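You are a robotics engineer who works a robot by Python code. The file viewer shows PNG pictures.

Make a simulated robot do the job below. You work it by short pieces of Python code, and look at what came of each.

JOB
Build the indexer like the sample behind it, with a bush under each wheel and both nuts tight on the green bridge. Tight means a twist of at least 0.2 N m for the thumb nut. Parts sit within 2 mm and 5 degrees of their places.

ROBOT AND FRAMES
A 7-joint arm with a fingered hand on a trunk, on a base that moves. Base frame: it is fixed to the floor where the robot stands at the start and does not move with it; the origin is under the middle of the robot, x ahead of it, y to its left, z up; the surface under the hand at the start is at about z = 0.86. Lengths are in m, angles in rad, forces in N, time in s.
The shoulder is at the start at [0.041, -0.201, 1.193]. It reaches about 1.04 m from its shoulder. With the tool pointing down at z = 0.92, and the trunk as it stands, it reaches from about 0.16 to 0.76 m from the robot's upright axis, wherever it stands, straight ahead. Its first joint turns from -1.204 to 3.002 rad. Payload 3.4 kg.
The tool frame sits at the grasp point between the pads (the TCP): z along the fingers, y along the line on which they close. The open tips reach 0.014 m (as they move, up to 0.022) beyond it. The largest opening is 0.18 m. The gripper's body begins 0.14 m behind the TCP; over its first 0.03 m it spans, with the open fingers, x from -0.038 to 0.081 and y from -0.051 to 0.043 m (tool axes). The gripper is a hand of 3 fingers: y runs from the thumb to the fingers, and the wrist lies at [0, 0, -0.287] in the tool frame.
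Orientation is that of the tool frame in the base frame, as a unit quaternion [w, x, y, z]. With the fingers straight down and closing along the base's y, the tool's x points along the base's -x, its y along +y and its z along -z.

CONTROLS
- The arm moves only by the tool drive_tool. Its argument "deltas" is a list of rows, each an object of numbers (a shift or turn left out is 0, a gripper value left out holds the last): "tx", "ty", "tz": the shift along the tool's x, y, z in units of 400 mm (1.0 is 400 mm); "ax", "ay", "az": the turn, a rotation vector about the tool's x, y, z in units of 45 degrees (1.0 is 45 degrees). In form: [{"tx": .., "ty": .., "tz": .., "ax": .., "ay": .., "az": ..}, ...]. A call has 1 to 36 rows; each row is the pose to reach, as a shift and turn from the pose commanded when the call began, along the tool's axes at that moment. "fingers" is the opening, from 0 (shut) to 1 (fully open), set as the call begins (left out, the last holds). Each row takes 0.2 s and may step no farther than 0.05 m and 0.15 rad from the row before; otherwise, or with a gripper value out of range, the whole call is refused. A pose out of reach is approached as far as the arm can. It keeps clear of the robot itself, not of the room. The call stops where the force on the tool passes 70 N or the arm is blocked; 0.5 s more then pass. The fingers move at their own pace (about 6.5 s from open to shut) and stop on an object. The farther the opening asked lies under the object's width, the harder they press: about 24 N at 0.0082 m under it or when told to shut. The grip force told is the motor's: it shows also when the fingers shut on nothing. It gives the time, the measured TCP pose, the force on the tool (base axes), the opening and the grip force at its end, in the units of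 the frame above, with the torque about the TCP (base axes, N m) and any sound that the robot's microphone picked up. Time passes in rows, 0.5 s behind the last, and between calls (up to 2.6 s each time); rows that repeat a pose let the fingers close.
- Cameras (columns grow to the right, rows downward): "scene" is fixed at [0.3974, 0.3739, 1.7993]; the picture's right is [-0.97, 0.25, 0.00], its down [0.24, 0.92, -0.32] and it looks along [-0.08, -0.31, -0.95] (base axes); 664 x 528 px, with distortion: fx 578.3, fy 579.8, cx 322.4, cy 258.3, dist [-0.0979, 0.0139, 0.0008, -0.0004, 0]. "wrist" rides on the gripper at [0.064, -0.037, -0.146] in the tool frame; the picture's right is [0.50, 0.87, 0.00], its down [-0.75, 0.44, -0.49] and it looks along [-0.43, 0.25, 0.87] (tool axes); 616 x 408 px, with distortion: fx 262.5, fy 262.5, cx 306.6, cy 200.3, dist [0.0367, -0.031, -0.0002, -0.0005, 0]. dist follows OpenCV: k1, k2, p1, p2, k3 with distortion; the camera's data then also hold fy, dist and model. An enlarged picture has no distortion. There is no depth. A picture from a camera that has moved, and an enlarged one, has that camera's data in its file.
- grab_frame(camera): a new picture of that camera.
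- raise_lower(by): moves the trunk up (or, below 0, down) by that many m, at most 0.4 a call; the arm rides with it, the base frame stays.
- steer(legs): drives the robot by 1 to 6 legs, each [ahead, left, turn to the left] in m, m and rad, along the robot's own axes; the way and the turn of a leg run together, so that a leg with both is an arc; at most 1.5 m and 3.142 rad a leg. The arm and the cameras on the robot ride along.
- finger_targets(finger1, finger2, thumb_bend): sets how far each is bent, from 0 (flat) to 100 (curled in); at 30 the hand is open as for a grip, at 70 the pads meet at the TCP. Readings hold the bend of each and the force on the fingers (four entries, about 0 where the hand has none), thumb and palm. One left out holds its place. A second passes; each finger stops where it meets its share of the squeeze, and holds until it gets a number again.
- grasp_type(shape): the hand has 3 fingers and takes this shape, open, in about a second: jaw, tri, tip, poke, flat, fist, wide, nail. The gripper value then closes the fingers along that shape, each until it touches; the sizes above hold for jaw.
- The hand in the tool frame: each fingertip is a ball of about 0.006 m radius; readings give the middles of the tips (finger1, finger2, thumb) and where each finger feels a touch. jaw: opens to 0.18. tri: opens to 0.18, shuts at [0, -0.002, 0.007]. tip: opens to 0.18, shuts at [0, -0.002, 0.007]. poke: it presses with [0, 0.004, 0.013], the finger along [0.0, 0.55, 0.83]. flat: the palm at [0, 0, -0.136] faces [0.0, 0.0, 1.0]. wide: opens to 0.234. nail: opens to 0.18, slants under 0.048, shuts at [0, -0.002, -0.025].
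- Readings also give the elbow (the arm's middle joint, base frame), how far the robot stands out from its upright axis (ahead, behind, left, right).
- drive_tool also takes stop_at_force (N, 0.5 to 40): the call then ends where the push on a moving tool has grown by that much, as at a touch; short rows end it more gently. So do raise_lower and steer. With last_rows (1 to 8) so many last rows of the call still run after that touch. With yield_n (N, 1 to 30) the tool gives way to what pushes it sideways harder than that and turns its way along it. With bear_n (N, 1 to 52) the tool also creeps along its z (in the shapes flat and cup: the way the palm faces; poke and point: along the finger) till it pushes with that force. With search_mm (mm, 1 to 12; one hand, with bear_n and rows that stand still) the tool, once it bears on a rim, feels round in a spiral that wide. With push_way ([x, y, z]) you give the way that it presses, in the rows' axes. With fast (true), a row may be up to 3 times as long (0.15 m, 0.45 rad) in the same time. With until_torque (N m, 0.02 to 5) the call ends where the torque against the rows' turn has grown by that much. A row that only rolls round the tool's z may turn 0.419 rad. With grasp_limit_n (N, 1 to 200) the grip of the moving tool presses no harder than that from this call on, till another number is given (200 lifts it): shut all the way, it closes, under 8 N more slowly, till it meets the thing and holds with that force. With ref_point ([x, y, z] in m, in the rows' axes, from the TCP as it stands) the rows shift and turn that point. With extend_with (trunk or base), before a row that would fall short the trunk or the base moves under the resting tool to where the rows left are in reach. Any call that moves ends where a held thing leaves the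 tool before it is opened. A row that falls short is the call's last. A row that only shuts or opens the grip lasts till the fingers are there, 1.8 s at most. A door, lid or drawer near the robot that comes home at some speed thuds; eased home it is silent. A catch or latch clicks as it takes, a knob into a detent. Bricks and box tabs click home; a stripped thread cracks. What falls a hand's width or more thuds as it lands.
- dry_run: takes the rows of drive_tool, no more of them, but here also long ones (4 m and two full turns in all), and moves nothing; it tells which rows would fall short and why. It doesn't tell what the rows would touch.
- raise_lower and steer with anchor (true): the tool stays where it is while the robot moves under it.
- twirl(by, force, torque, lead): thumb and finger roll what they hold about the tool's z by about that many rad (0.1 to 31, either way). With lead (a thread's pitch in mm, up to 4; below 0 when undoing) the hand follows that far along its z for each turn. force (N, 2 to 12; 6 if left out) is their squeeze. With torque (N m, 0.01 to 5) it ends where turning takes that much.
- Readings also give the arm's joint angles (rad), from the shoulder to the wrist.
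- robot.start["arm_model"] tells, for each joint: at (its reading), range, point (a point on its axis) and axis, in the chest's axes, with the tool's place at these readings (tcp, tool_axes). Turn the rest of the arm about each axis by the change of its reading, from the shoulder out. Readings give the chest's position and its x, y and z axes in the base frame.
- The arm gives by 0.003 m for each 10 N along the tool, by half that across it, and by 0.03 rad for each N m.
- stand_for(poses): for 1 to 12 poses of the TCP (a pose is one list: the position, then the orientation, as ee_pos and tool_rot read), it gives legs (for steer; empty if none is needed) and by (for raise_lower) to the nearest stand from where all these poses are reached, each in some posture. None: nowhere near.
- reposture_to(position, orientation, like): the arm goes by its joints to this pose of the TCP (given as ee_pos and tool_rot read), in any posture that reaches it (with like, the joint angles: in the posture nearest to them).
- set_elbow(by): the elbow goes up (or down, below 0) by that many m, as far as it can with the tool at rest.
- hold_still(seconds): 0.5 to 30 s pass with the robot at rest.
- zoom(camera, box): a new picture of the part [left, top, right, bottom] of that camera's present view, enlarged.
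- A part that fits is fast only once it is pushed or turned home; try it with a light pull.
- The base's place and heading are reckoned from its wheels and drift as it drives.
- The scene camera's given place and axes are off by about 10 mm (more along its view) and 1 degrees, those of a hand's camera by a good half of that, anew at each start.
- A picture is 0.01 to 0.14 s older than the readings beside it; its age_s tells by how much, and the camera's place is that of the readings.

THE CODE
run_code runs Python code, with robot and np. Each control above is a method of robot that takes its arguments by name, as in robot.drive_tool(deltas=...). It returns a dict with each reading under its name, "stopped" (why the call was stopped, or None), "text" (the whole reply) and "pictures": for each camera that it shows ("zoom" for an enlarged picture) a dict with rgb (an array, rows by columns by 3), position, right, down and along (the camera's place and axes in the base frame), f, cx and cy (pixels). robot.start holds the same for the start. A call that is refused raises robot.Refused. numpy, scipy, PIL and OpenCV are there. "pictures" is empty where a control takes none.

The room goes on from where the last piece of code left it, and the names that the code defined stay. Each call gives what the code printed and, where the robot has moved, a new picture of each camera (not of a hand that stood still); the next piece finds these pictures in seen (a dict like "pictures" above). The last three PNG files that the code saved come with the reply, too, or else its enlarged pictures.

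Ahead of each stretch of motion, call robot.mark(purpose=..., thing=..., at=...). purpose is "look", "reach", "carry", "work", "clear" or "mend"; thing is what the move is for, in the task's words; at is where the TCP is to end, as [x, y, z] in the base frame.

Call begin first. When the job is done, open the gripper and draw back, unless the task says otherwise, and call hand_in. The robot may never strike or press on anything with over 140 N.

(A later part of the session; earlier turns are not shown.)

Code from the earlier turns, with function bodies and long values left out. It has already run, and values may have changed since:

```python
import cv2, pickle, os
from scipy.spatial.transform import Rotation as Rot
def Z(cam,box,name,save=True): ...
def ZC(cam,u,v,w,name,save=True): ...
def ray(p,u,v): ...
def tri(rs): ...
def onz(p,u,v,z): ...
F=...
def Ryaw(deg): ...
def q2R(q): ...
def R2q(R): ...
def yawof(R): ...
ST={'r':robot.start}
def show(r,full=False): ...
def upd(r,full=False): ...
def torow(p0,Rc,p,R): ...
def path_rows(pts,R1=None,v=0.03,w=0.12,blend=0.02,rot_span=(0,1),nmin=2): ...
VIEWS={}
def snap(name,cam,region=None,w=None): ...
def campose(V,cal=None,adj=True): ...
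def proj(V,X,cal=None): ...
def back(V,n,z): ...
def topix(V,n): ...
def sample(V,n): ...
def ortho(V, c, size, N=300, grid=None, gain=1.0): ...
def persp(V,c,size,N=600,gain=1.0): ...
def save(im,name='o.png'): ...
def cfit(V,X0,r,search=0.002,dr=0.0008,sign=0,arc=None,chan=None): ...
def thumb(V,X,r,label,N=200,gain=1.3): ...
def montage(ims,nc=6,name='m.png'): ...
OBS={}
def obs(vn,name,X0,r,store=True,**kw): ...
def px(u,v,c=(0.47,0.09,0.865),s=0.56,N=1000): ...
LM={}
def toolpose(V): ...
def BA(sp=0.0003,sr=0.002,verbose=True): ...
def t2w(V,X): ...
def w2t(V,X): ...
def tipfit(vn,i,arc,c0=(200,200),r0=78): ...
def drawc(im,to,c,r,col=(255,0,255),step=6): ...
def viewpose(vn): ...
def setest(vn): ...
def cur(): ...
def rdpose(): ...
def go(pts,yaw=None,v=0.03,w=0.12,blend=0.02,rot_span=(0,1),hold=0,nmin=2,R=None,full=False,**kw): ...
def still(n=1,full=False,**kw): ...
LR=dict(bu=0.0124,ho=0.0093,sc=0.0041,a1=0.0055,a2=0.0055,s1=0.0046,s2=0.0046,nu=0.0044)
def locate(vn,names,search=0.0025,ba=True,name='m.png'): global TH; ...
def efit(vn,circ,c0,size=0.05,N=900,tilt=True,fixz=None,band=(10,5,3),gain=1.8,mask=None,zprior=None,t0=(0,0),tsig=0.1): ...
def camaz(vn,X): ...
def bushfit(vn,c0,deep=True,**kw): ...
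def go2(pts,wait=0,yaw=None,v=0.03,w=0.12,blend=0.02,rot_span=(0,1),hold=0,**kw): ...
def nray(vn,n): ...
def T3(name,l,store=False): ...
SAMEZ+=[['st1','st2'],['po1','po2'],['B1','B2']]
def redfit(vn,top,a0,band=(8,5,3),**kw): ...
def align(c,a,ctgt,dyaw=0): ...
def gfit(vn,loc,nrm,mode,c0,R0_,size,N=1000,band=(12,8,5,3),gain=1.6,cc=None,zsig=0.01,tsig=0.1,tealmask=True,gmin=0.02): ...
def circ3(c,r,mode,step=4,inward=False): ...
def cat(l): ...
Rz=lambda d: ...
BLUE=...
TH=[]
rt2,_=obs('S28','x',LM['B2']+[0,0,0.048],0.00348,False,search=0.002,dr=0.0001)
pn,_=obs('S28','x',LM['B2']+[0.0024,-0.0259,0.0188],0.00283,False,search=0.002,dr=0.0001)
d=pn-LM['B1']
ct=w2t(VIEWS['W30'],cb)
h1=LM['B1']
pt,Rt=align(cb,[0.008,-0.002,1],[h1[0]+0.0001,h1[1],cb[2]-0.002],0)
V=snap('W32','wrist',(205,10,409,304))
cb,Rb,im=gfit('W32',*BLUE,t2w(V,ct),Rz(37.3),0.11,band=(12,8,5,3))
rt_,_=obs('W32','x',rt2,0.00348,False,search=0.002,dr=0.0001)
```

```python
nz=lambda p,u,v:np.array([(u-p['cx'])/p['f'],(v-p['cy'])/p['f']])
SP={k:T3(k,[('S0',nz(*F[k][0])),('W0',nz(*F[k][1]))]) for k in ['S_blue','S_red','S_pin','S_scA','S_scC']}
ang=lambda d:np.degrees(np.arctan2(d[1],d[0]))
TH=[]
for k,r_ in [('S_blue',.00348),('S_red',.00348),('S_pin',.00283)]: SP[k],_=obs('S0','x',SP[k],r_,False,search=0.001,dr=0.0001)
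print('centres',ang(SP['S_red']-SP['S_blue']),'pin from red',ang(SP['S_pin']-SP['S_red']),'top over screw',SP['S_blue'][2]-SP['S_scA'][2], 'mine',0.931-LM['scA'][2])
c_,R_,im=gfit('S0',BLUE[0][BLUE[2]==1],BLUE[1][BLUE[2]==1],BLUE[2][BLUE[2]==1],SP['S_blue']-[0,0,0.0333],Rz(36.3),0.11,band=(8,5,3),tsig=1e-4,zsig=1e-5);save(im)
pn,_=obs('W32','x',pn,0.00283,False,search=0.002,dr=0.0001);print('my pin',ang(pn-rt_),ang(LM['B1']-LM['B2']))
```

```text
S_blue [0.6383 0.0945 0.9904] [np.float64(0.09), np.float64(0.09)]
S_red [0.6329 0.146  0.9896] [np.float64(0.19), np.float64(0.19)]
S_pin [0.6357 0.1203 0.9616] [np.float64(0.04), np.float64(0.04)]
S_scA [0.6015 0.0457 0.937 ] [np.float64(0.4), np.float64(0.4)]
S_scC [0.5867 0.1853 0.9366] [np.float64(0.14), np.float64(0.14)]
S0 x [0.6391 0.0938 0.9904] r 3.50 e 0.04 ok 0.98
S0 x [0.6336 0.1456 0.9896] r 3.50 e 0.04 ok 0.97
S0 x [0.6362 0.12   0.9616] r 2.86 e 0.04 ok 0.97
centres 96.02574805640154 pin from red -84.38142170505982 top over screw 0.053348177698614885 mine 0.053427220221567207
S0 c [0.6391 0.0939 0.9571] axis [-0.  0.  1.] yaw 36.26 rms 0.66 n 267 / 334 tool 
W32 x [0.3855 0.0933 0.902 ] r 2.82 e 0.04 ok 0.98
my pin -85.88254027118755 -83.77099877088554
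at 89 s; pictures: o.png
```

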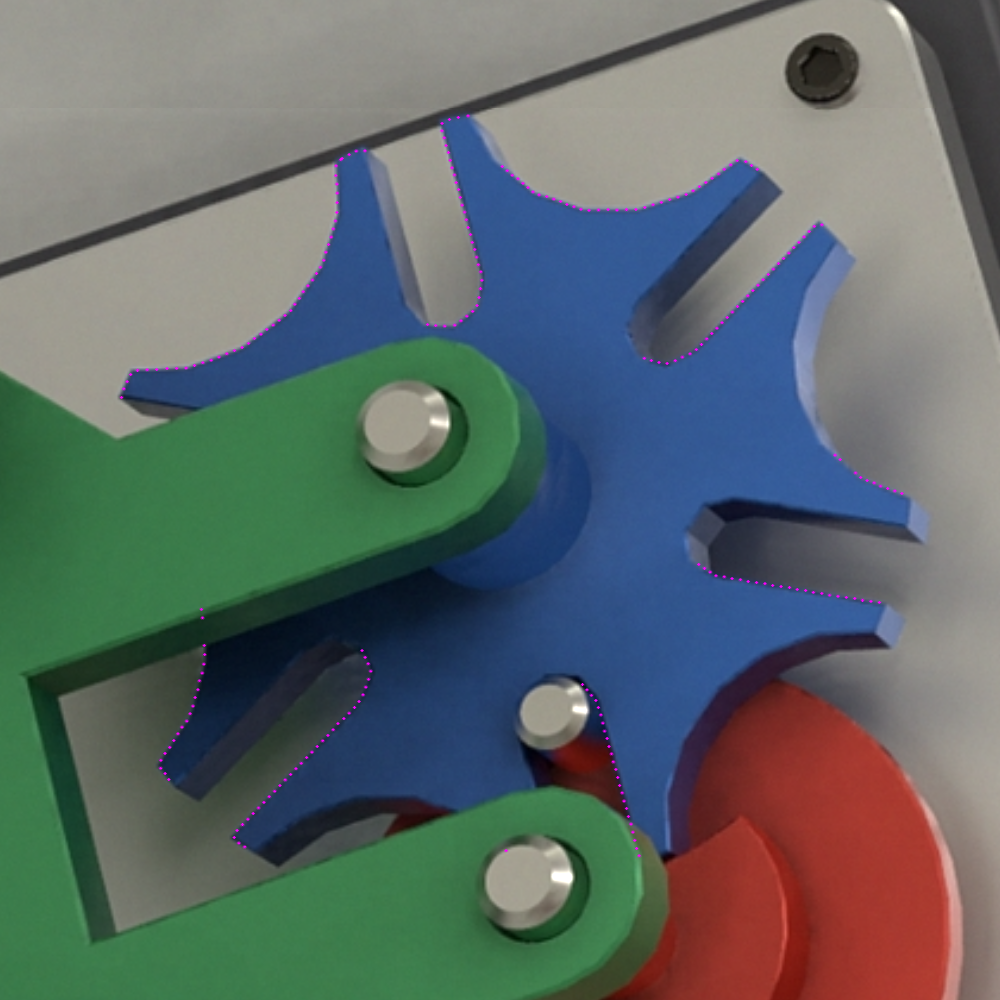

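```python
pt,Rt=align(cb,[0,0,1],cb+[0.0001,0.0002,-0.0007],-3.3)
r=go([pt],R=Rt,nmin=2,hold=1)
p,R=cur();robot.mark(purpose='clear',thing='blue wheel',at=[p[0],p[1],0.94])
r=still(1,fingers=0.2)
V=snap('W33','wrist',(205,10,409,304))
locate('W33',['scB','scA','st1'],name='m0.png')
cb,Rb,im=gfit('W33',*BLUE,cb,Rz(36.3),0.11,band=(20,12,8,5,3));save(im,'o1.png')
rt_,_=obs('W33','x',rt2,0.00348,False,search=0.002,dr=0.0001);pn,_=obs('W33','x',pn,0.00283,False,search=0.002,dr=0.0001);print('my pin',ang(pn-rt_))
sm=(LM['s1']+LM['s2'])/2;am=(LM['a1']+LM['a2'])/2;byaw=ang(LM['s2']-LM['s1'])-90;print(sm,byaw,ang(sm-am),np.linalg.norm(sm-am),np.linalg.norm(LM['s1']-LM['s2']),np.linalg.norm(LM['a1']-LM['a2']))
a_=(np.arange(1400)-699.5)*1e-4;XX,YY=np.meshgrid(a_,a_)
X=np.stack([XX-0.025,YY,0*XX],-1)@Rz(byaw).T+sm;s_=sample(VIEWS['W0'],proj(VIEWS['W0'],X))
im=np.clip(s_*1.3,0,255).astype(np.uint8).copy()
for k in range(0,1400,100):
    cv2.line(im,(k+50,0),(k+50,1400),(255,255,0),1);cv2.line(im,(0,k),(1400,k),(255,255,0),1);cv2.putText(im,'%d'%((k+50-700)/10-25),(k+52,20),0,0.6,(255,0,0),2);cv2.putText(im,'%d'%((k-700)/10),(2,k-3),0,0.6,(255,0,0),2)
save(cv2.resize(im,(980,980),interpolation=cv2.INTER_AREA))
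```

```text
t 89.4 stopped None pos [0.3899, 0.0665, 0.8803] yaw 118.66 zax [-0.0271 -0.0025 -0.9996] F [-0.2, -1.3, 2.1] T [0.02, -0.01, 0.0] gap 0.016 gf 12.0
   tips [[0.0127, 0.0077, -0.0261], [-0.0129, 0.0068, -0.0261], [-0.0002, -0.013, -0.0247]] ff [10.2, 11.7, 0.0, 0.0, 10.6, 0.0] bend [72.0, 72.0, 48.0] q [1.562, 0.302, -1.55, 1.845, -1.621, 1.597, 1.042]
   extra {'touch': [[0.0087, 0.0042, -0.0235], [-0.0098, 0.0051, -0.0245], [-0.0011, -0.0098, -0.0251]], "joints allow a turn about the tool's z of": [1.92, -4.014]}
t 90.6 stopped None pos [0.389, 0.0664, 0.8809] yaw 118.56 zax [-0.0281 -0.0042 -0.9996] F [0.5, -0.4, -0.1] T [0.01, -0.03, 0.02] gap 0.0362 gf 0.1
   tips [[0.0209, 0.0122, -0.0246], [-0.0202, 0.0119, -0.0249], [0.0004, -0.0238, -0.0255]] ff [0.1, 0.1, 0.0, 0.0, 0.9, 0.0] bend [67.0, 67.0, 48.0] q [1.562, 0.302, -1.552, 1.843, -1.621, 1.597, 1.042]
   extra {'mean force': [-0.31, -0.29, 0.99], 'touch': [None, None, [0.003, -0.0225, -0.0175]], "joints allow a turn about the tool's z of": [1.92, -4.014]}
W33 scB [0.4553 0.0303 0.8776] r 4.21 e 0.02 ok 1.00
W33 scA [0.3514 0.0189 0.8776] r 4.18 e 0.06 ok 0.93
W33 st1 [0.4467 0.0546 0.9379] r 3.29 e 0.09 ok 0.76
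cost 63.76468847912142 n 555 wrist [-0.9266 -3.1907 -0.2117 -6.4321  4.049  -6.875 ] +- [0.298  0.294  0.4503 1.1317 1.2227 1.2066]
scene [ -2.3091   2.8409  -4.5836  12.1044 -11.3647  -0.3366]
est W33 [0.3895 0.0676 0.8792] yaw 118.62 [-0.03   -0.0057 -0.9995]
W33 c [0.3896 0.0675 0.8979] axis [ 0.0018 -0.0006  1.    ] yaw 36.24 rms 0.77 n 471 / 589 tool [ 0.      0.0005 -0.0187]
W33 x [0.3839 0.1194 0.9312] r 3.47 e 0.04 ok 0.89
W33 x [0.3864 0.0935 0.902 ] r 2.81 e 0.05 ok 0.94
my pin -84.34244390917505
[ 0.4709 -0.074   0.8709] 40.63985352822996 40.6664585545745 0.05622201066234003 0.09022462793716701 0.05205020971292621
at 91 s; pictures: scene, wrist, m0.png, o1.png, o.png
```

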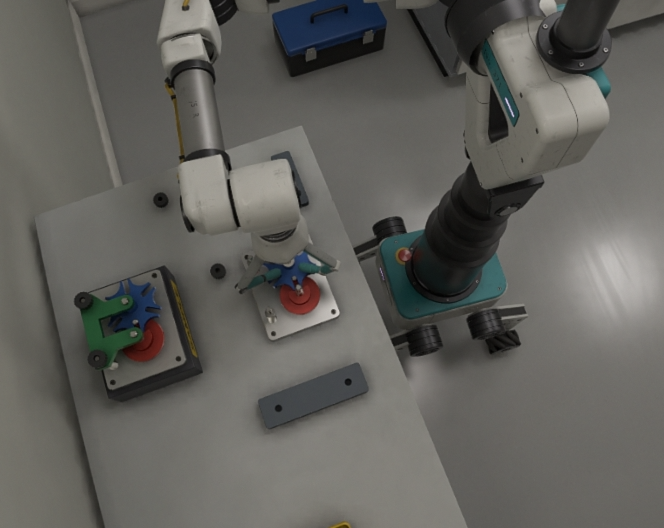

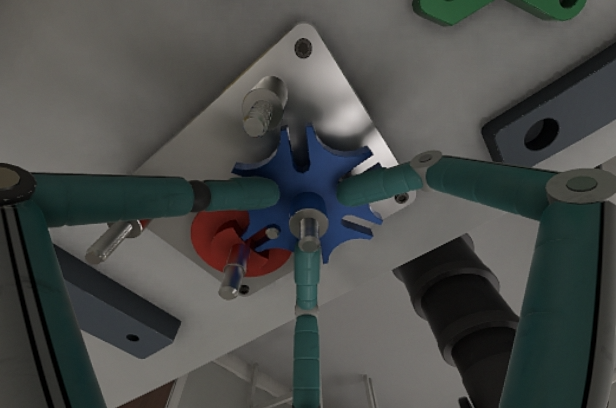

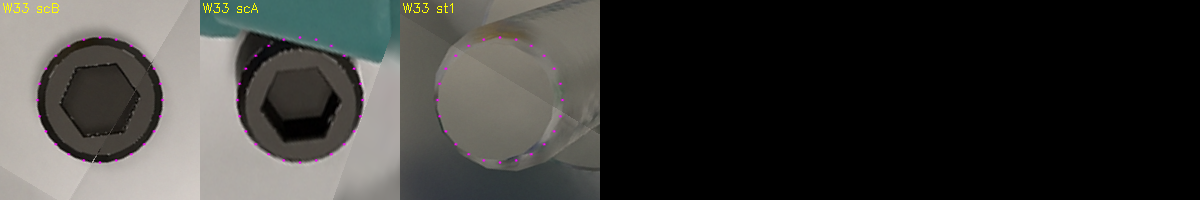

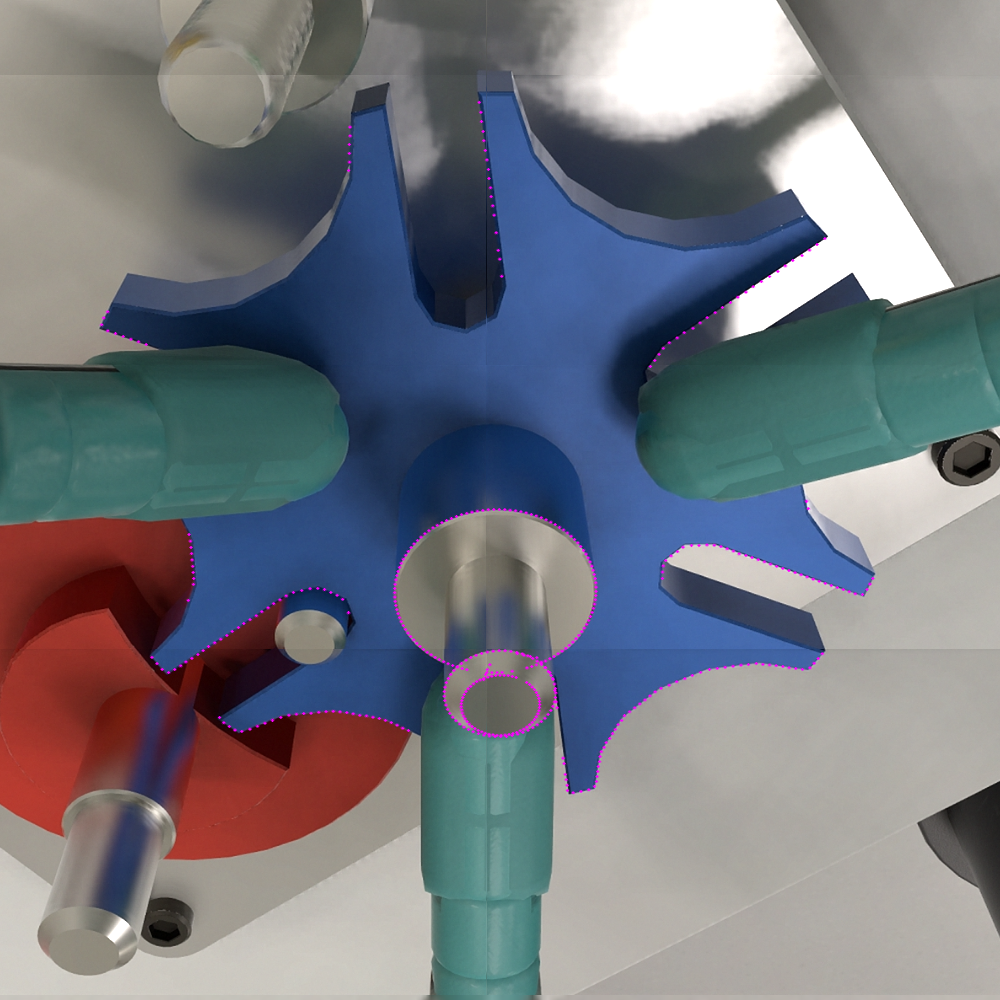

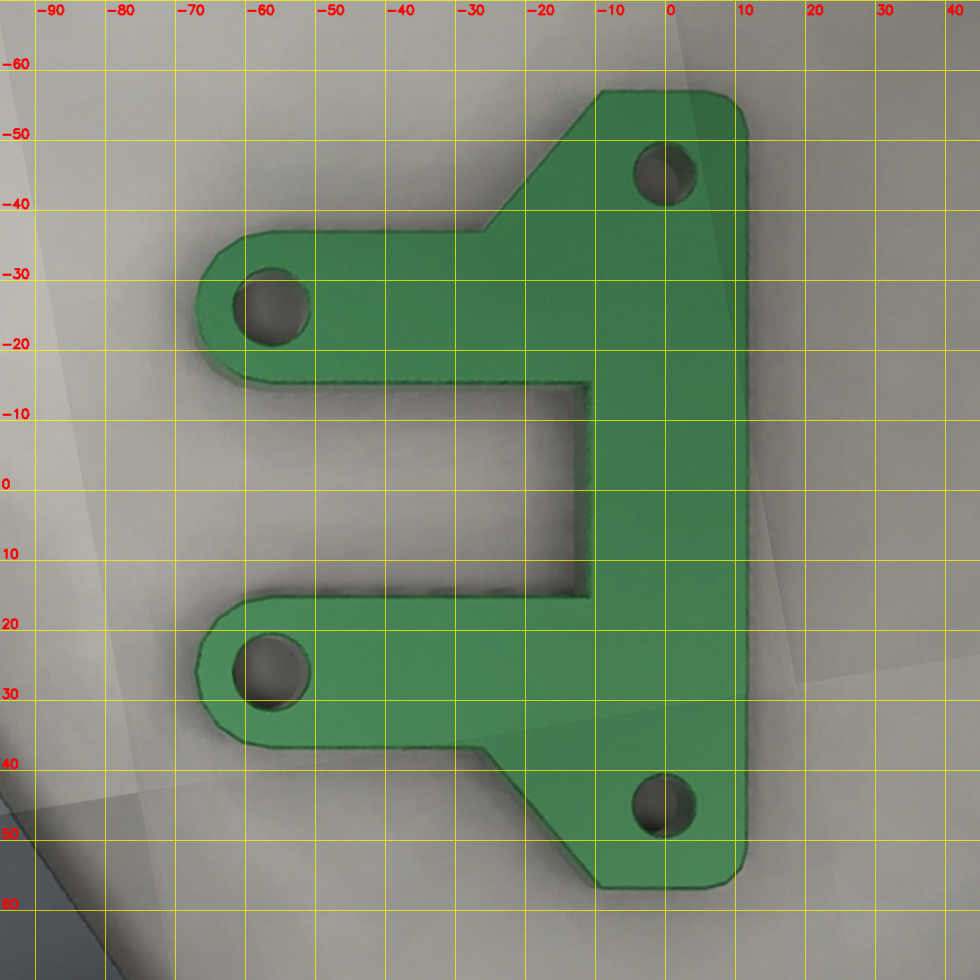

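```python
def gobig(pts,dyaw,n,blend=0.03,rot_span=(0,1),dry=False,**kw):
    p0,Rc=cur();R1=Ryaw(yawof(Rc)+dyaw)
    rows=path_rows(pts,Rc,1,1,blend,nmin=n)
    tilt=Rot.from_matrix(Rc.T@Ryaw(yawof(Rc))).as_rotvec()
    u=np.clip((np.arange(1,n+1)/n-rot_span[0])/(rot_span[1]-rot_span[0]),0,1);e=0.15
    s=np.where(u<e,u*u/(2*e),np.where(u>1-e,1-e-(1-u)**2/(2*e),u-e/2))/(1-e)
    for row,k in zip(rows,s):
        a=Rot.from_matrix(Rc.T@Rz(dyaw*k)@Rc@Rot.from_rotvec(tilt*min(1,3*k)).as_matrix()).as_rotvec()/(np.pi/4)
        row.update(ax=float(a[0]),ay=float(a[1]),az=float(a[2]))
    print('max turn per row',np.diff(s).max()*np.radians(abs(dyaw)))
    t=robot.dry_run(deltas=rows)['text'];print(t)
    if dry or not t.startswith('every'): return
    r=upd(robot.drive_tool(deltas=rows,**kw));ST['est']=(np.array(pts[-1],float),R1) if r['stopped'] is None else rdpose();return r
def poly3(P,z=0,step=0.001):
    L=[];Nn=[]
    for a,b in zip(P[:-1],P[1:]):
        a=np.array(a)*1e-3;b=np.array(b)*1e-3;d=b-a;l=np.linalg.norm(d)
        for t in np.arange(0.001,l-0.001,step): L.append([*(a+d*t/l),z]);Nn.append([d[1]/l,-d[0]/l,0])
    return np.array(L),np.array(Nn),np.ones(len(L),int)
segs=[[(12,-50),(12,50)],[(5,57),(-9,57),(-26,37),(-56,37)],[(-56,15),(-11,15),(-11,-15),(-56,-15)],[(-56,-37),(-26,-37),(-9,-57),(5,-57)]]
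top=[poly3(s,-0.0004) for s in segs];bot=[(a-[0,0,0.0072],b,-c) for a,b,c in top]
holes=[circ3([0,y,0],0.00465,0,8,True) for y in(-0.045,0.045)]+[circ3([-0.0561,y,0],0.00565,0,8,True) for y in(-0.026,0.026)]
BR=cat(top+bot+holes)
for vn in['W9','W3']: cg,Rg,im=gfit(vn,*BR,sm,Rz(byaw),0.15,1200,band=(6,4,3),cc=sm+Rz(byaw)@[-0.02,0,0])
save(im,'o1.png')
g=sm+Rz(byaw)@[0.007,0,0];p,R=cur()
robot.mark(purpose='reach',thing='green bridge',at=[g[0],g[1],0.848])
r=gobig([[p[0],p[1],0.945],[g[0],g[1],0.945],[g[0],g[1],0.858]],byaw+270-yawof(R),35,rot_span=(0.2,1.0))
V=snap('W34','wrist')
```

```text
W9 c [ 0.4711 -0.0742  0.8707] axis [0.001  0.0023 1.    ] yaw 40.56 rms 1.12 n 378 / 494 tool [-0.0105 -0.1307  0.0203]
W3 c [ 0.4707 -0.074   0.871 ] axis [ 0.0011 -0.0051  1.    ] yaw 40.77 rms 1.17 n 359 / 479 tool [-0.0126 -0.1203  0.021 ]
max turn per row 0.14081436118866855
would fall short: row 32, 33, 34, 35 (row 32: joint 3, 7 at its end (1 is at the shoulder); short by 0.003 m and 0.506 rad; another posture of the arm reaches the last pose; with extend_with the robot looks for a place from which the rows are in reach)
fingertips at the last pose, as now bent (base frame): [[0.472, -0.047, 0.883], [0.499, -0.079, 0.884], [0.458, -0.087, 0.883]]
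at 91 s; pictures: scene, wrist, o1.png
```

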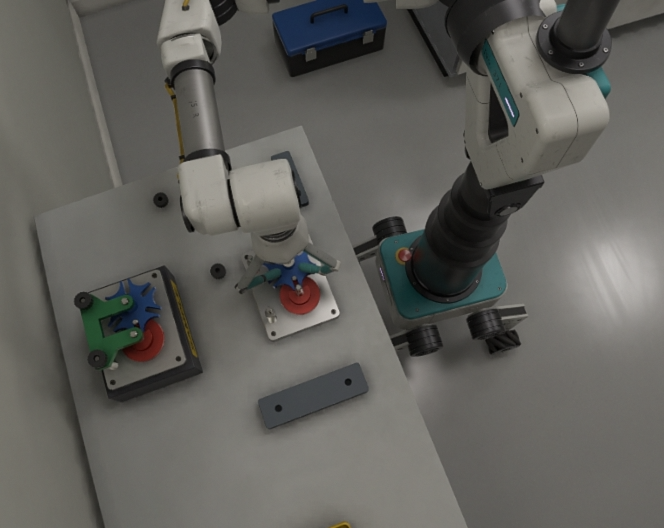

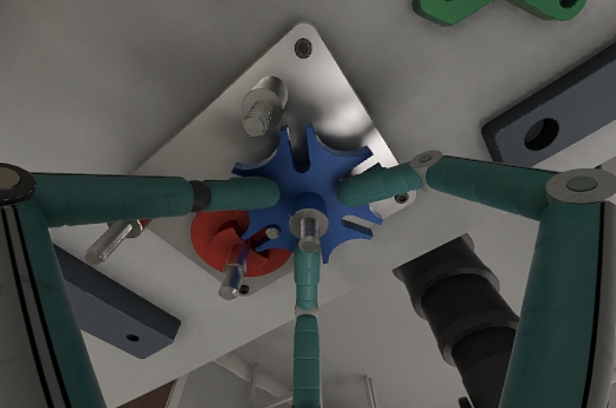

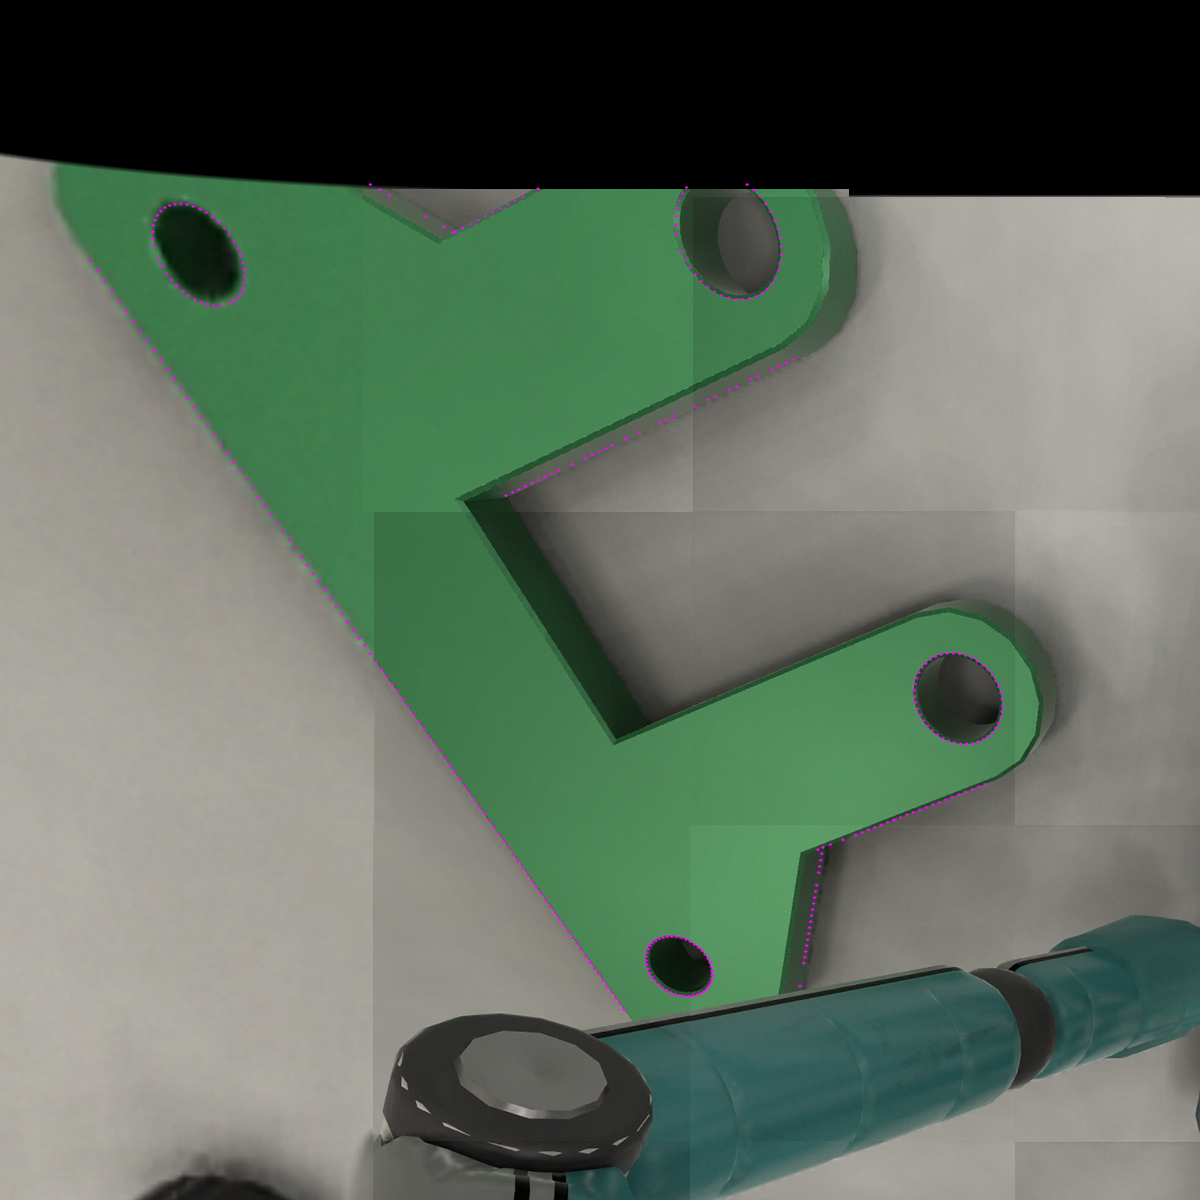

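```python
del VIEWS['W34']
for th_ in(0.009,0.010,0.011):
    bot=[(a-[0,0,th_-0.0008],b,-c) for a,b,c in top];BR=cat(top+bot+holes)
    for vn in['W9','W3']: cg,Rg,im=gfit(vn,*BR,sm,Rz(byaw),0.15,1200,band=(6,4,3),cc=sm+Rz(byaw)@[-0.02,0,0])
bot=[(a-[0,0,0.0092],b,-c) for a,b,c in top];BR=cat(top+bot+holes)
def gobig(pts,dyaw,n,blend=0.03,rot_span=(0,1),dry=False,**kw):
    p0,Rc=cur();R1=Ryaw(yawof(Rc)+dyaw)
    rows=path_rows(pts,Rc,1,1,blend,nmin=n)
    tilt=Rot.from_matrix(Rc.T@Ryaw(yawof(Rc))).as_rotvec()
    u=np.clip((np.arange(1,n+1)/n-rot_span[0])/(rot_span[1]-rot_span[0]),0,1);e=0.15
    s=np.where(u<e,u*u/(2*e),np.where(u>1-e,1-e-(1-u)**2/(2*e),u-e/2))/(1-e);prev=np.zeros(3)
    for row,k in zip(rows,s):
        a=Rot.from_matrix(Rc.T@Rz(dyaw*k)@Rc@Rot.from_rotvec(tilt*min(1,3*k)).as_matrix()).as_rotvec()
        if np.linalg.norm(a-prev)>3: a=a-2*np.pi*a/np.linalg.norm(a)
        prev=a;a=a/(np.pi/4);row.update(ax=float(a[0]),ay=float(a[1]),az=float(a[2]))
    print('max turn per row',np.diff(s).max()*np.radians(abs(dyaw)))
    t=robot.dry_run(deltas=rows)['text'];print(t)
    if dry or not t.startswith('every'): return
    r=upd(robot.drive_tool(deltas=rows,**kw));ST['est']=(np.array(pts[-1],float),R1) if r['stopped'] is None else rdpose();return r
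p,R=cur()
r=gobig([[p[0],p[1],0.945],[g[0],g[1],0.945],[g[0],g[1],0.857]],byaw+270-yawof(R),35,rot_span=(0.2,1.0))
if r:
    V=snap('W34','wrist')
```

```text
W9 c [ 0.471  -0.0745  0.871 ] axis [0.0022 0.0062 1.    ] yaw 40.45 rms 1.27 n 424 / 494 tool [-0.0102 -0.1306  0.02  ]
W3 c [ 0.4707 -0.0741  0.871 ] axis [ 0.002  -0.0046  1.    ] yaw 40.74 rms 1.21 n 409 / 479 tool [-0.0125 -0.1203  0.021 ]
W9 c [ 0.471  -0.0742  0.8708] axis [0.003  0.0012 1.    ] yaw 40.64 rms 0.81 n 417 / 494 tool [-0.0105 -0.1306  0.0202]
W3 c [ 0.4708 -0.074   0.871 ] axis [ 0.0013 -0.004   1.    ] yaw 40.74 rms 0.95 n 410 / 479 tool [-0.0125 -0.1203  0.021 ]
W9 c [ 0.471  -0.0741  0.8708] axis [ 0.0041 -0.0014  1.    ] yaw 40.74 rms 0.93 n 427 / 494 tool [-0.0106 -0.1306  0.0202]
W3 c [ 0.4709 -0.074   0.8709] axis [-0.0007 -0.0035  1.    ] yaw 40.72 rms 1.03 n 406 / 479 tool [-0.0125 -0.1205  0.0211]
max turn per row 0.14081436118866855
every row is in reach
fingertips at the last pose, as now bent (base frame): [[0.472, -0.047, 0.882], [0.499, -0.079, 0.883], [0.458, -0.087, 0.882]]
t 98.1 stopped None pos [0.4757, -0.0702, 0.8578] yaw -49.54 zax [ 0.0018 -0.0008 -1.    ] F [-0.5, 0.6, -0.1] T [-0.04, 0.01, 0.0] gap 0.0364 gf 0.0
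   tips [[0.0212, 0.0114, -0.0246], [-0.0202, 0.0119, -0.0249], [-0.0004, -0.0248, -0.0243]] ff [0.0, 0.0, 0.1, 0.0, 0.0, 0.0] bend [67.0, 67.0, 48.0] q [1.527, 0.649, -1.539, 1.824, -1.676, 1.557, -2.674]
   extra {"joints allow a turn about the tool's z of": [5.76, -0.175]}
at 98 s; pictures: scene, wrist, 796_zoom.png, 797_zoom.png, 798_zoom.png
```

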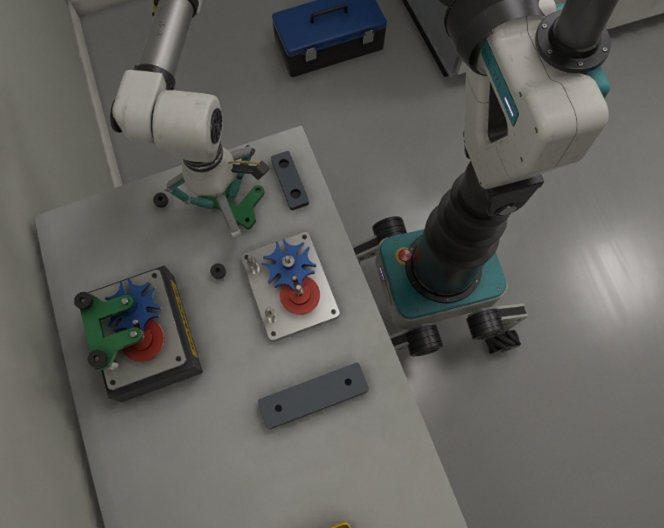

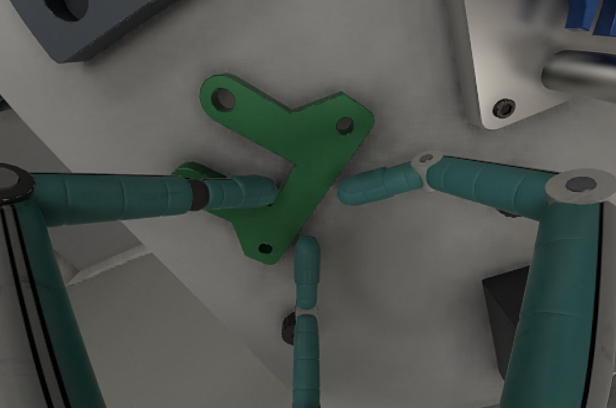

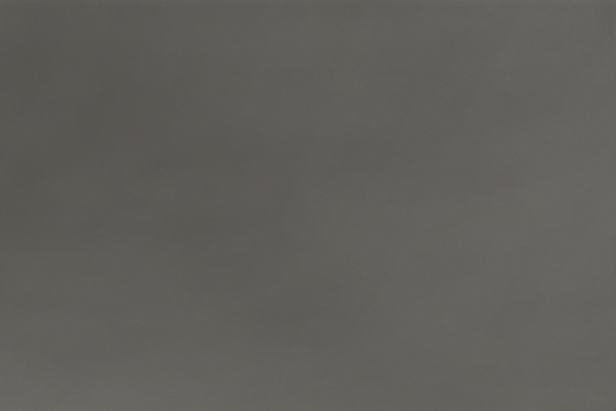

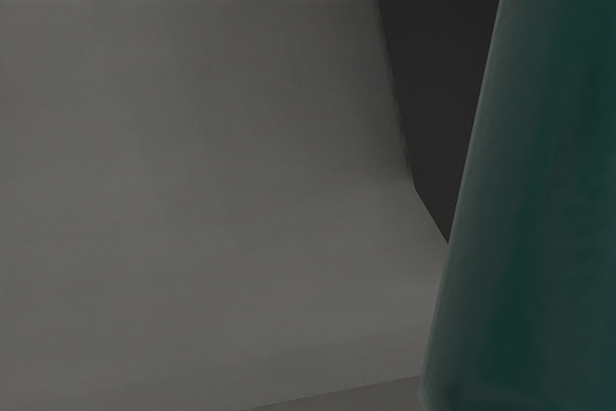

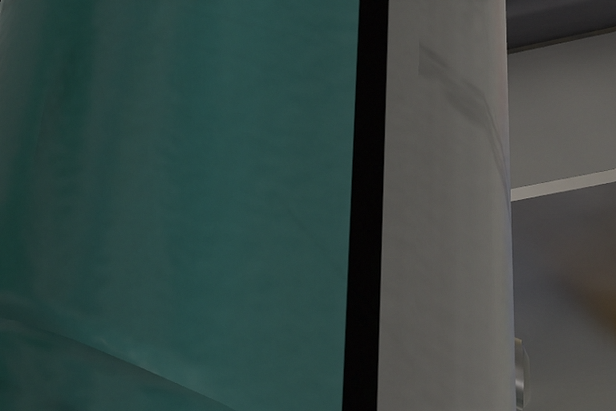

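```python
locate('W34',['scB','a2','s1','s2'],name='m0.png')
V=VIEWS['W34'];sm=(LM['s1']+LM['s2'])/2
cg,Rg,im=gfit('W34',*BR,sm,Rz(byaw),0.13,1100,band=(6,4,3),cc=sm+Rz(byaw)@[-0.02,0.01,0],gain=2);save(im,'o1.png')
print((t2w(V,V['rd']['fingertips'])-cg)@Rg,(cur()[0]-cg)@Rg)
snap('S34','scene',(235,225,345,345))
TH=[]
LM['RT']=rt_;LM['BT']=LM['B1']+[0,0,0.048];LR['RT']=LR['BT']=0.00348;SAMEZ.append(['RT','BT'])
for k in('RT','BT'):
    obs('S34',k,LM[k],0.00348,search=0.002,dr=0.0001);obs('W33',k,LM[k],0.00348,search=0.002,dr=0.0001)
for k in('st1','st2'): obs('S34',k,LM[k],0.0031,False,search=0.001,dr=0.0001)
montage(TH,6,'m1.png');BA(0.0006,0.002,False);setest('W34')
for k in('RT','BT','st1','st2','po1','po2','nut1','nut2'):print(k,LM[k])
```

```text
W34 scB [0.4544 0.0303 0.8776] r 4.23 e 0.05 ok 0.97
W34 a2 [ 0.4099 -0.0908  0.8709] r 5.72 e 0.04 ok 0.98
W34 s1 [ 0.4989 -0.108   0.8709] r 4.27 e 0.06 ok 0.97
W34 s2 [ 0.4398 -0.0396  0.8709] r 4.40 e 0.08 ok 1.00
cost 66.7611968119045 n 569 wrist [-0.8525 -3.1292  0.0024 -6.4215  3.9294 -6.5564] +- [0.2762 0.2909 0.4401 1.0846 1.1931 1.182 ]
scene [ -2.2976   3.0305  -4.148   12.2318 -11.2387  -0.0523]
est W34 [ 0.4762 -0.0716  0.8571] yaw -49.49 [ 0.001  -0.0006 -1.    ]
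W34 c [ 0.4706 -0.0738  0.8714] axis [0.0031 0.     1.    ] yaw 40.64 rms 0.85 n 420 / 510 tool [ 0.002  -0.0057 -0.0143]
[[ 0.0171  0.0192  0.0103]
 [ 0.0175 -0.0222  0.0107]
 [-0.0191 -0.0023  0.01  ]] [ 0.0058 -0.0021 -0.0142]
S34 RT [0.3838 0.1194 0.9312] r 3.51 e 0.03 ok 1.00
W33 RT [0.3838 0.1194 0.9312] r 3.47 e 0.05 ok 0.89
S34 BT [0.3895 0.0673 0.931 ] r 3.50 e 0.04 ok 1.00
W33 BT [0.3895 0.0676 0.931 ] r 3.50 e 0.05 ok 0.91
S34 st1 [0.4473 0.0538 0.9378] r 3.18 e 0.10 ok 0.81
S34 st2 [0.4373 0.1438 0.9378] r 3.03 e 0.05 ok 1.00
cost 66.89462187619097 n 585 wrist [-0.847  -3.1231  0.0036 -6.39    3.8996 -6.5828] +- [0.2754 0.2902 0.44   1.0797 1.1873 1.1786]
scene [ -2.3847   3.4234  -4.0664  12.6317 -11.1556  -0.1008]
est W34 [ 0.4762 -0.0716  0.8571] yaw -49.49 [ 0.001  -0.0006 -1.    ]
RT [0.3838 0.1194 0.9312]
BT [0.3895 0.0674 0.9312]
st1 [0.4471 0.0542 0.9378]
st2 [0.437  0.1437 0.9378]
po1 [0.447  0.0539 0.9154]
po2 [0.4373 0.144  0.9154]
nut1 [ 0.5838 -0.116   0.8768]
nut2 [0.5085 0.0407 0.8768]
at 98 s; pictures: m0.png, o1.png, m1.png
```

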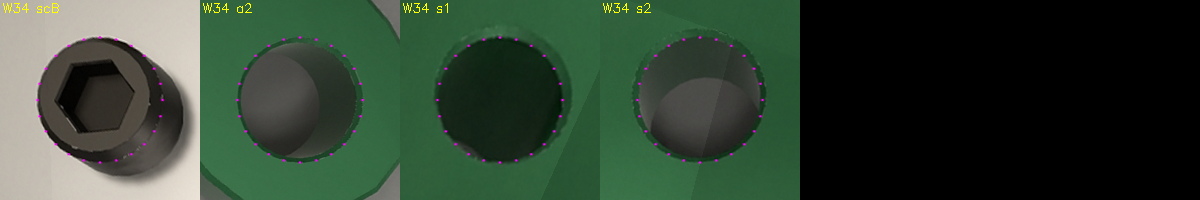

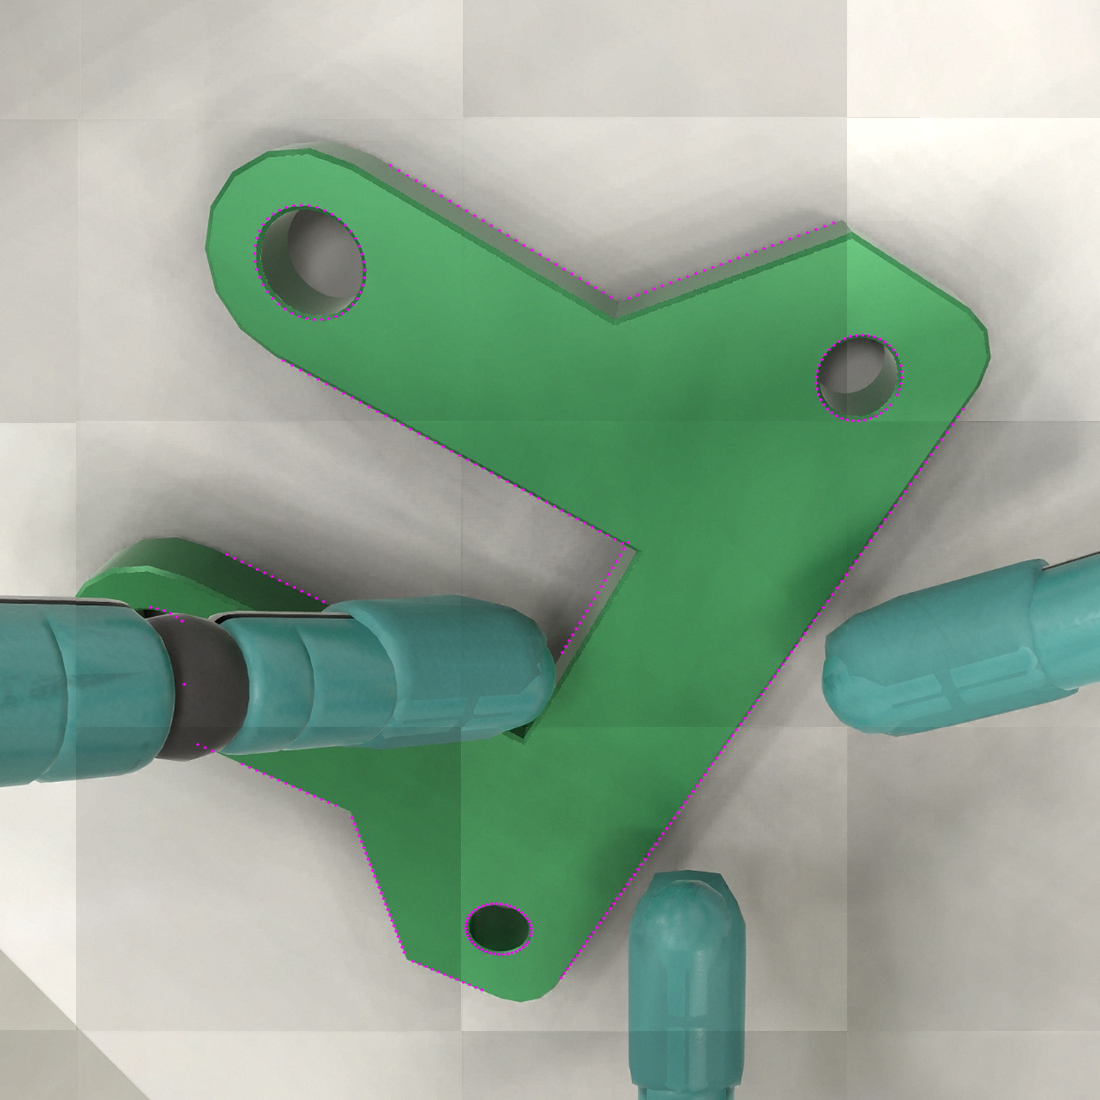

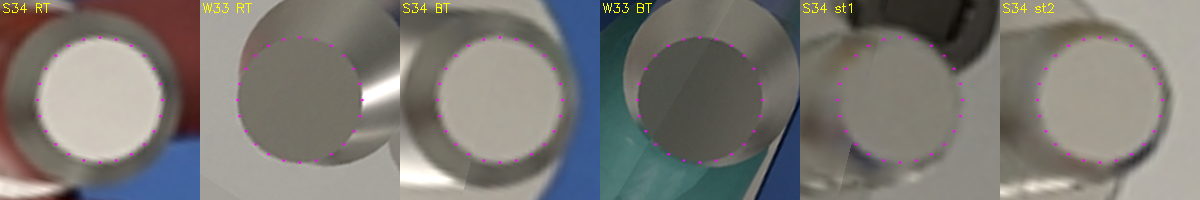

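```python
p,R=cur();d=Rg@np.array([0.0015,0.0019,0]);d[2]=0
r=go([p+d+[0,0,-0.002],p+d+[0,0,-0.0146]],v=0.003,blend=0.001,hold=1,stop_at_force=2.5)
V=snap('W35','wrist',(160,60,568,264))
locate('W35',['scB','a2','s1','s2'],name='m0.png')
cg,Rg,im=gfit('W35',*BR,sm,Rz(byaw),0.13,1100,band=(6,4,3),cc=sm+Rz(byaw)@[-0.02,0.01,0],gain=2);save(im,'o1.png')
print((t2w(V,V['rd']['fingertips'])-cg)@Rg,(cur()[0]-cg)@Rg)
```

```text
t 100.2 stopped None pos [0.4755, -0.0675, 0.844] yaw -49.54 zax [ 0.  0. -1.] F [0.3, 0.5, 0.9] T [-0.03, 0.0, 0.01] gap 0.0361 gf 0.0
   tips [[0.0212, 0.0114, -0.0246], [-0.0202, 0.0119, -0.0249], [-0.0004, -0.0248, -0.0243]] ff [0.1, 0.0, 0.0, 0.1, 1.0, 0.0] bend [67.0, 67.0, 48.0] q [1.508, 0.639, -1.552, 1.812, -1.696, 1.539, -2.674]
   extra {'touch': [None, None, [0.0, -0.023, -0.0205]], "joints allow a turn about the tool's z of": [5.76, -0.175]}
W35 scB [0.4558 0.0312 0.8776] r 4.24 e 0.06 ok 0.97
W35 a2 [ 0.4111 -0.09    0.8708] r 5.29 e 0.03 ok 0.85
W35 s1 [ 0.5007 -0.1075  0.8708] r 4.45 e 0.06 ok 0.47
W35 s2 [ 0.4411 -0.0388  0.8708] r 4.42 e 0.07 ok 1.00
cost 69.1023242551114 n 599 wrist [-0.9246 -3.0846  0.1141 -6.326   4.0796 -6.7176] +- [0.2609 0.2851 0.428  1.0478 1.169  1.1587]
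scene [ -2.2863   3.5804  -3.8738  12.7262 -11.2454  -0.3267]
est W35 [ 0.4768 -0.0682  0.8426] yaw -49.48 [ 0.0005  0.0012 -1.    ]
W35 c [ 0.4706 -0.0738  0.8711] axis [ 0.0063 -0.      1.    ] yaw 40.61 rms 0.99 n 391 / 510 tool [-0.0002 -0.0083 -0.0286]
[[ 0.0198  0.0214 -0.0039]
 [ 0.0202 -0.02   -0.0035]
 [-0.0164 -0.0002 -0.0044]] [ 0.0085  0.0001 -0.0285]
at 100 s; pictures: scene, wrist, m0.png, o1.png
```

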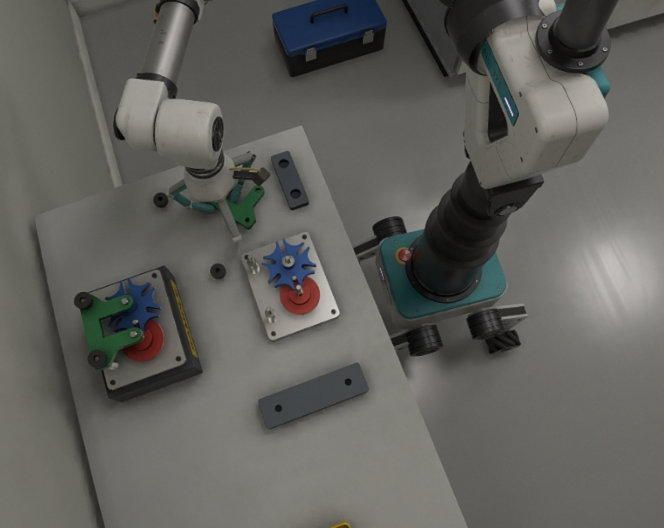

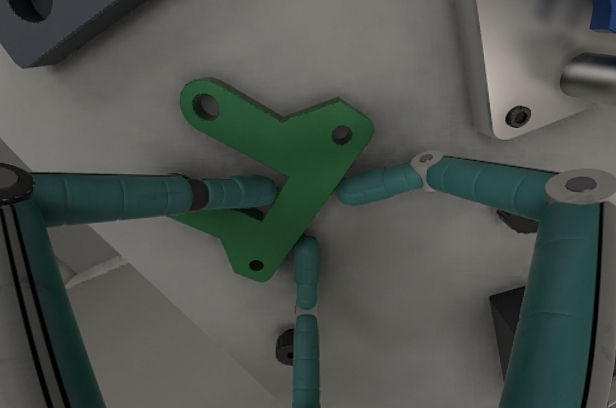

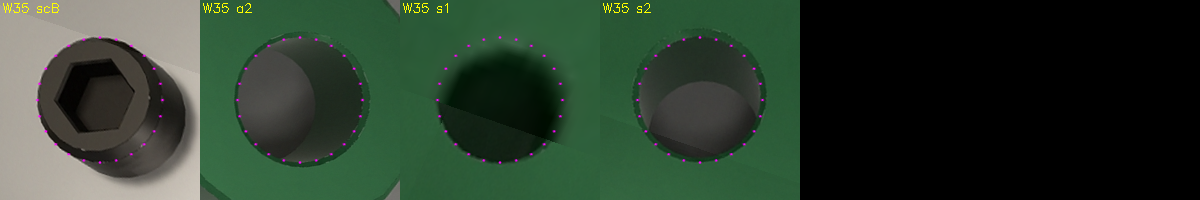

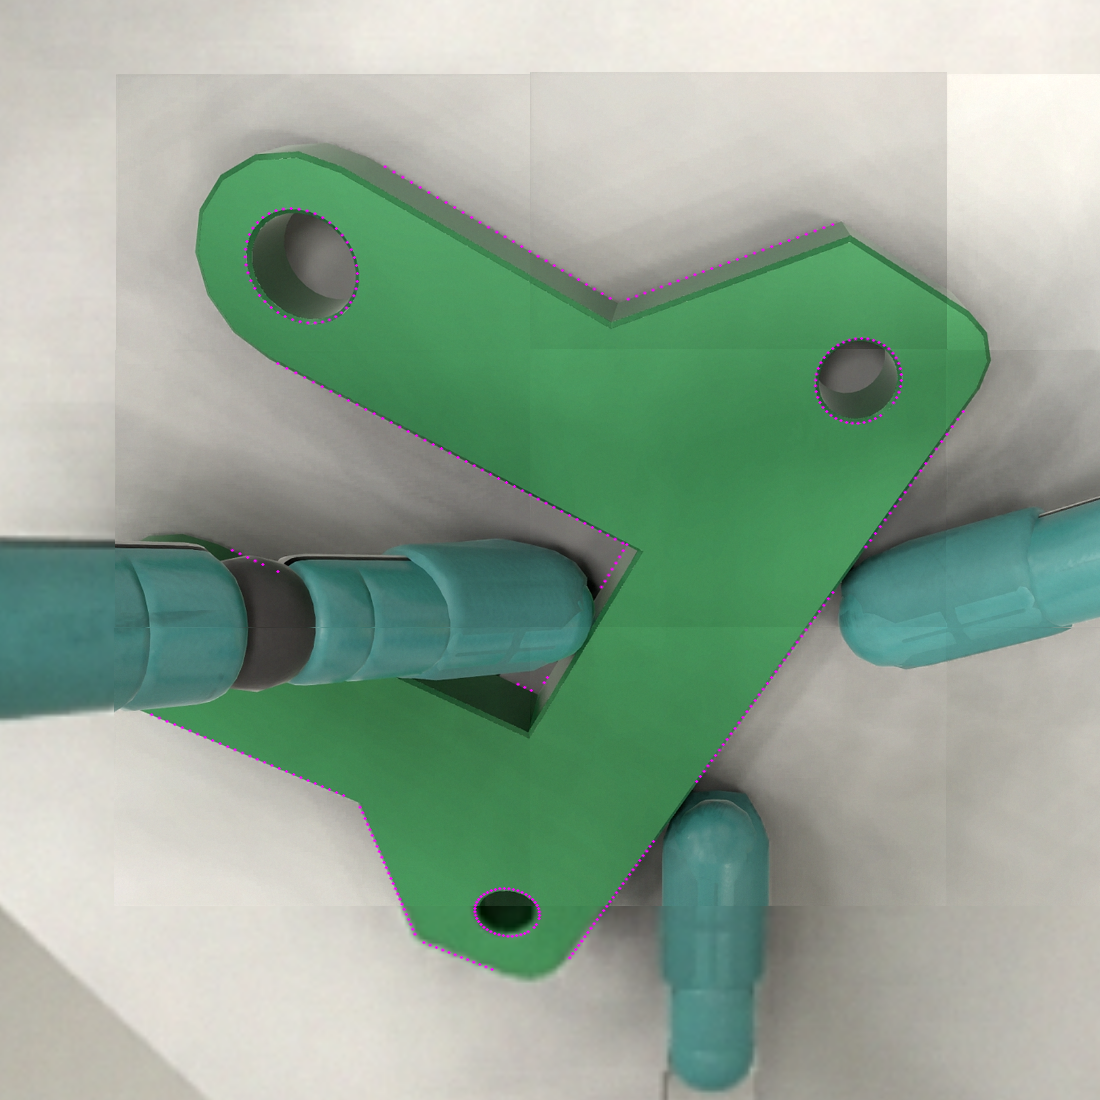

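```python
OBS.pop(('W35','s1'))
r=still(1,fingers=0.0,grasp_limit_n=12)
V=snap('W36','wrist',(175,70,379,290))
cg,Rg,im=gfit('W36',*BR,cg+Rg@[0.0025,0,0],Rz(byaw),0.13,1100,band=(25,15,8,4,3),cc=sm+Rz(byaw)@[-0.02,0.01,0],gain=2);save(im,'o1.png')
print((t2w(V,V['rd']['fingertips'])-cg)@Rg)
```

```text
t 102.1 stopped None pos [0.4762, -0.0678, 0.8426] yaw -49.54 zax [ 0.  0. -1.] F [-0.2, 0.0, -1.1] T [0.01, -0.04, -0.01] gap 0.0233 gf 12.2
   tips [[0.0074, 0.007, -0.028], [-0.0039, 0.0084, -0.027], [0.0, -0.0243, -0.0256]] ff [5.2, 9.5, 0.1, 0.0, 14.3, 0.0] bend [73.0, 74.0, 48.0] q [1.506, 0.639, -1.552, 1.813, -1.698, 1.538, -2.674]
   extra {'mean force': [0.04, 0.07, 0.6], 'touch': [[0.0057, 0.0019, -0.0231], [-0.0018, 0.0029, -0.0222], [-0.0009, -0.0203, -0.0242]], "joints allow a turn about the tool's z of": [5.76, -0.175]}
W36 c [ 0.4712 -0.0708  0.8719] axis [0.0787 0.0218 0.9967] yaw 40.14 rms 1.43 n 230 / 522 tool [ 0.0003 -0.0061 -0.0299]
[[ 0.0132  0.0071 -0.0011]
 [ 0.0147 -0.0042 -0.0016]
 [-0.0178 -0.0006 -0.0056]]
at 102 s; pictures: scene, wrist, o1.png
```

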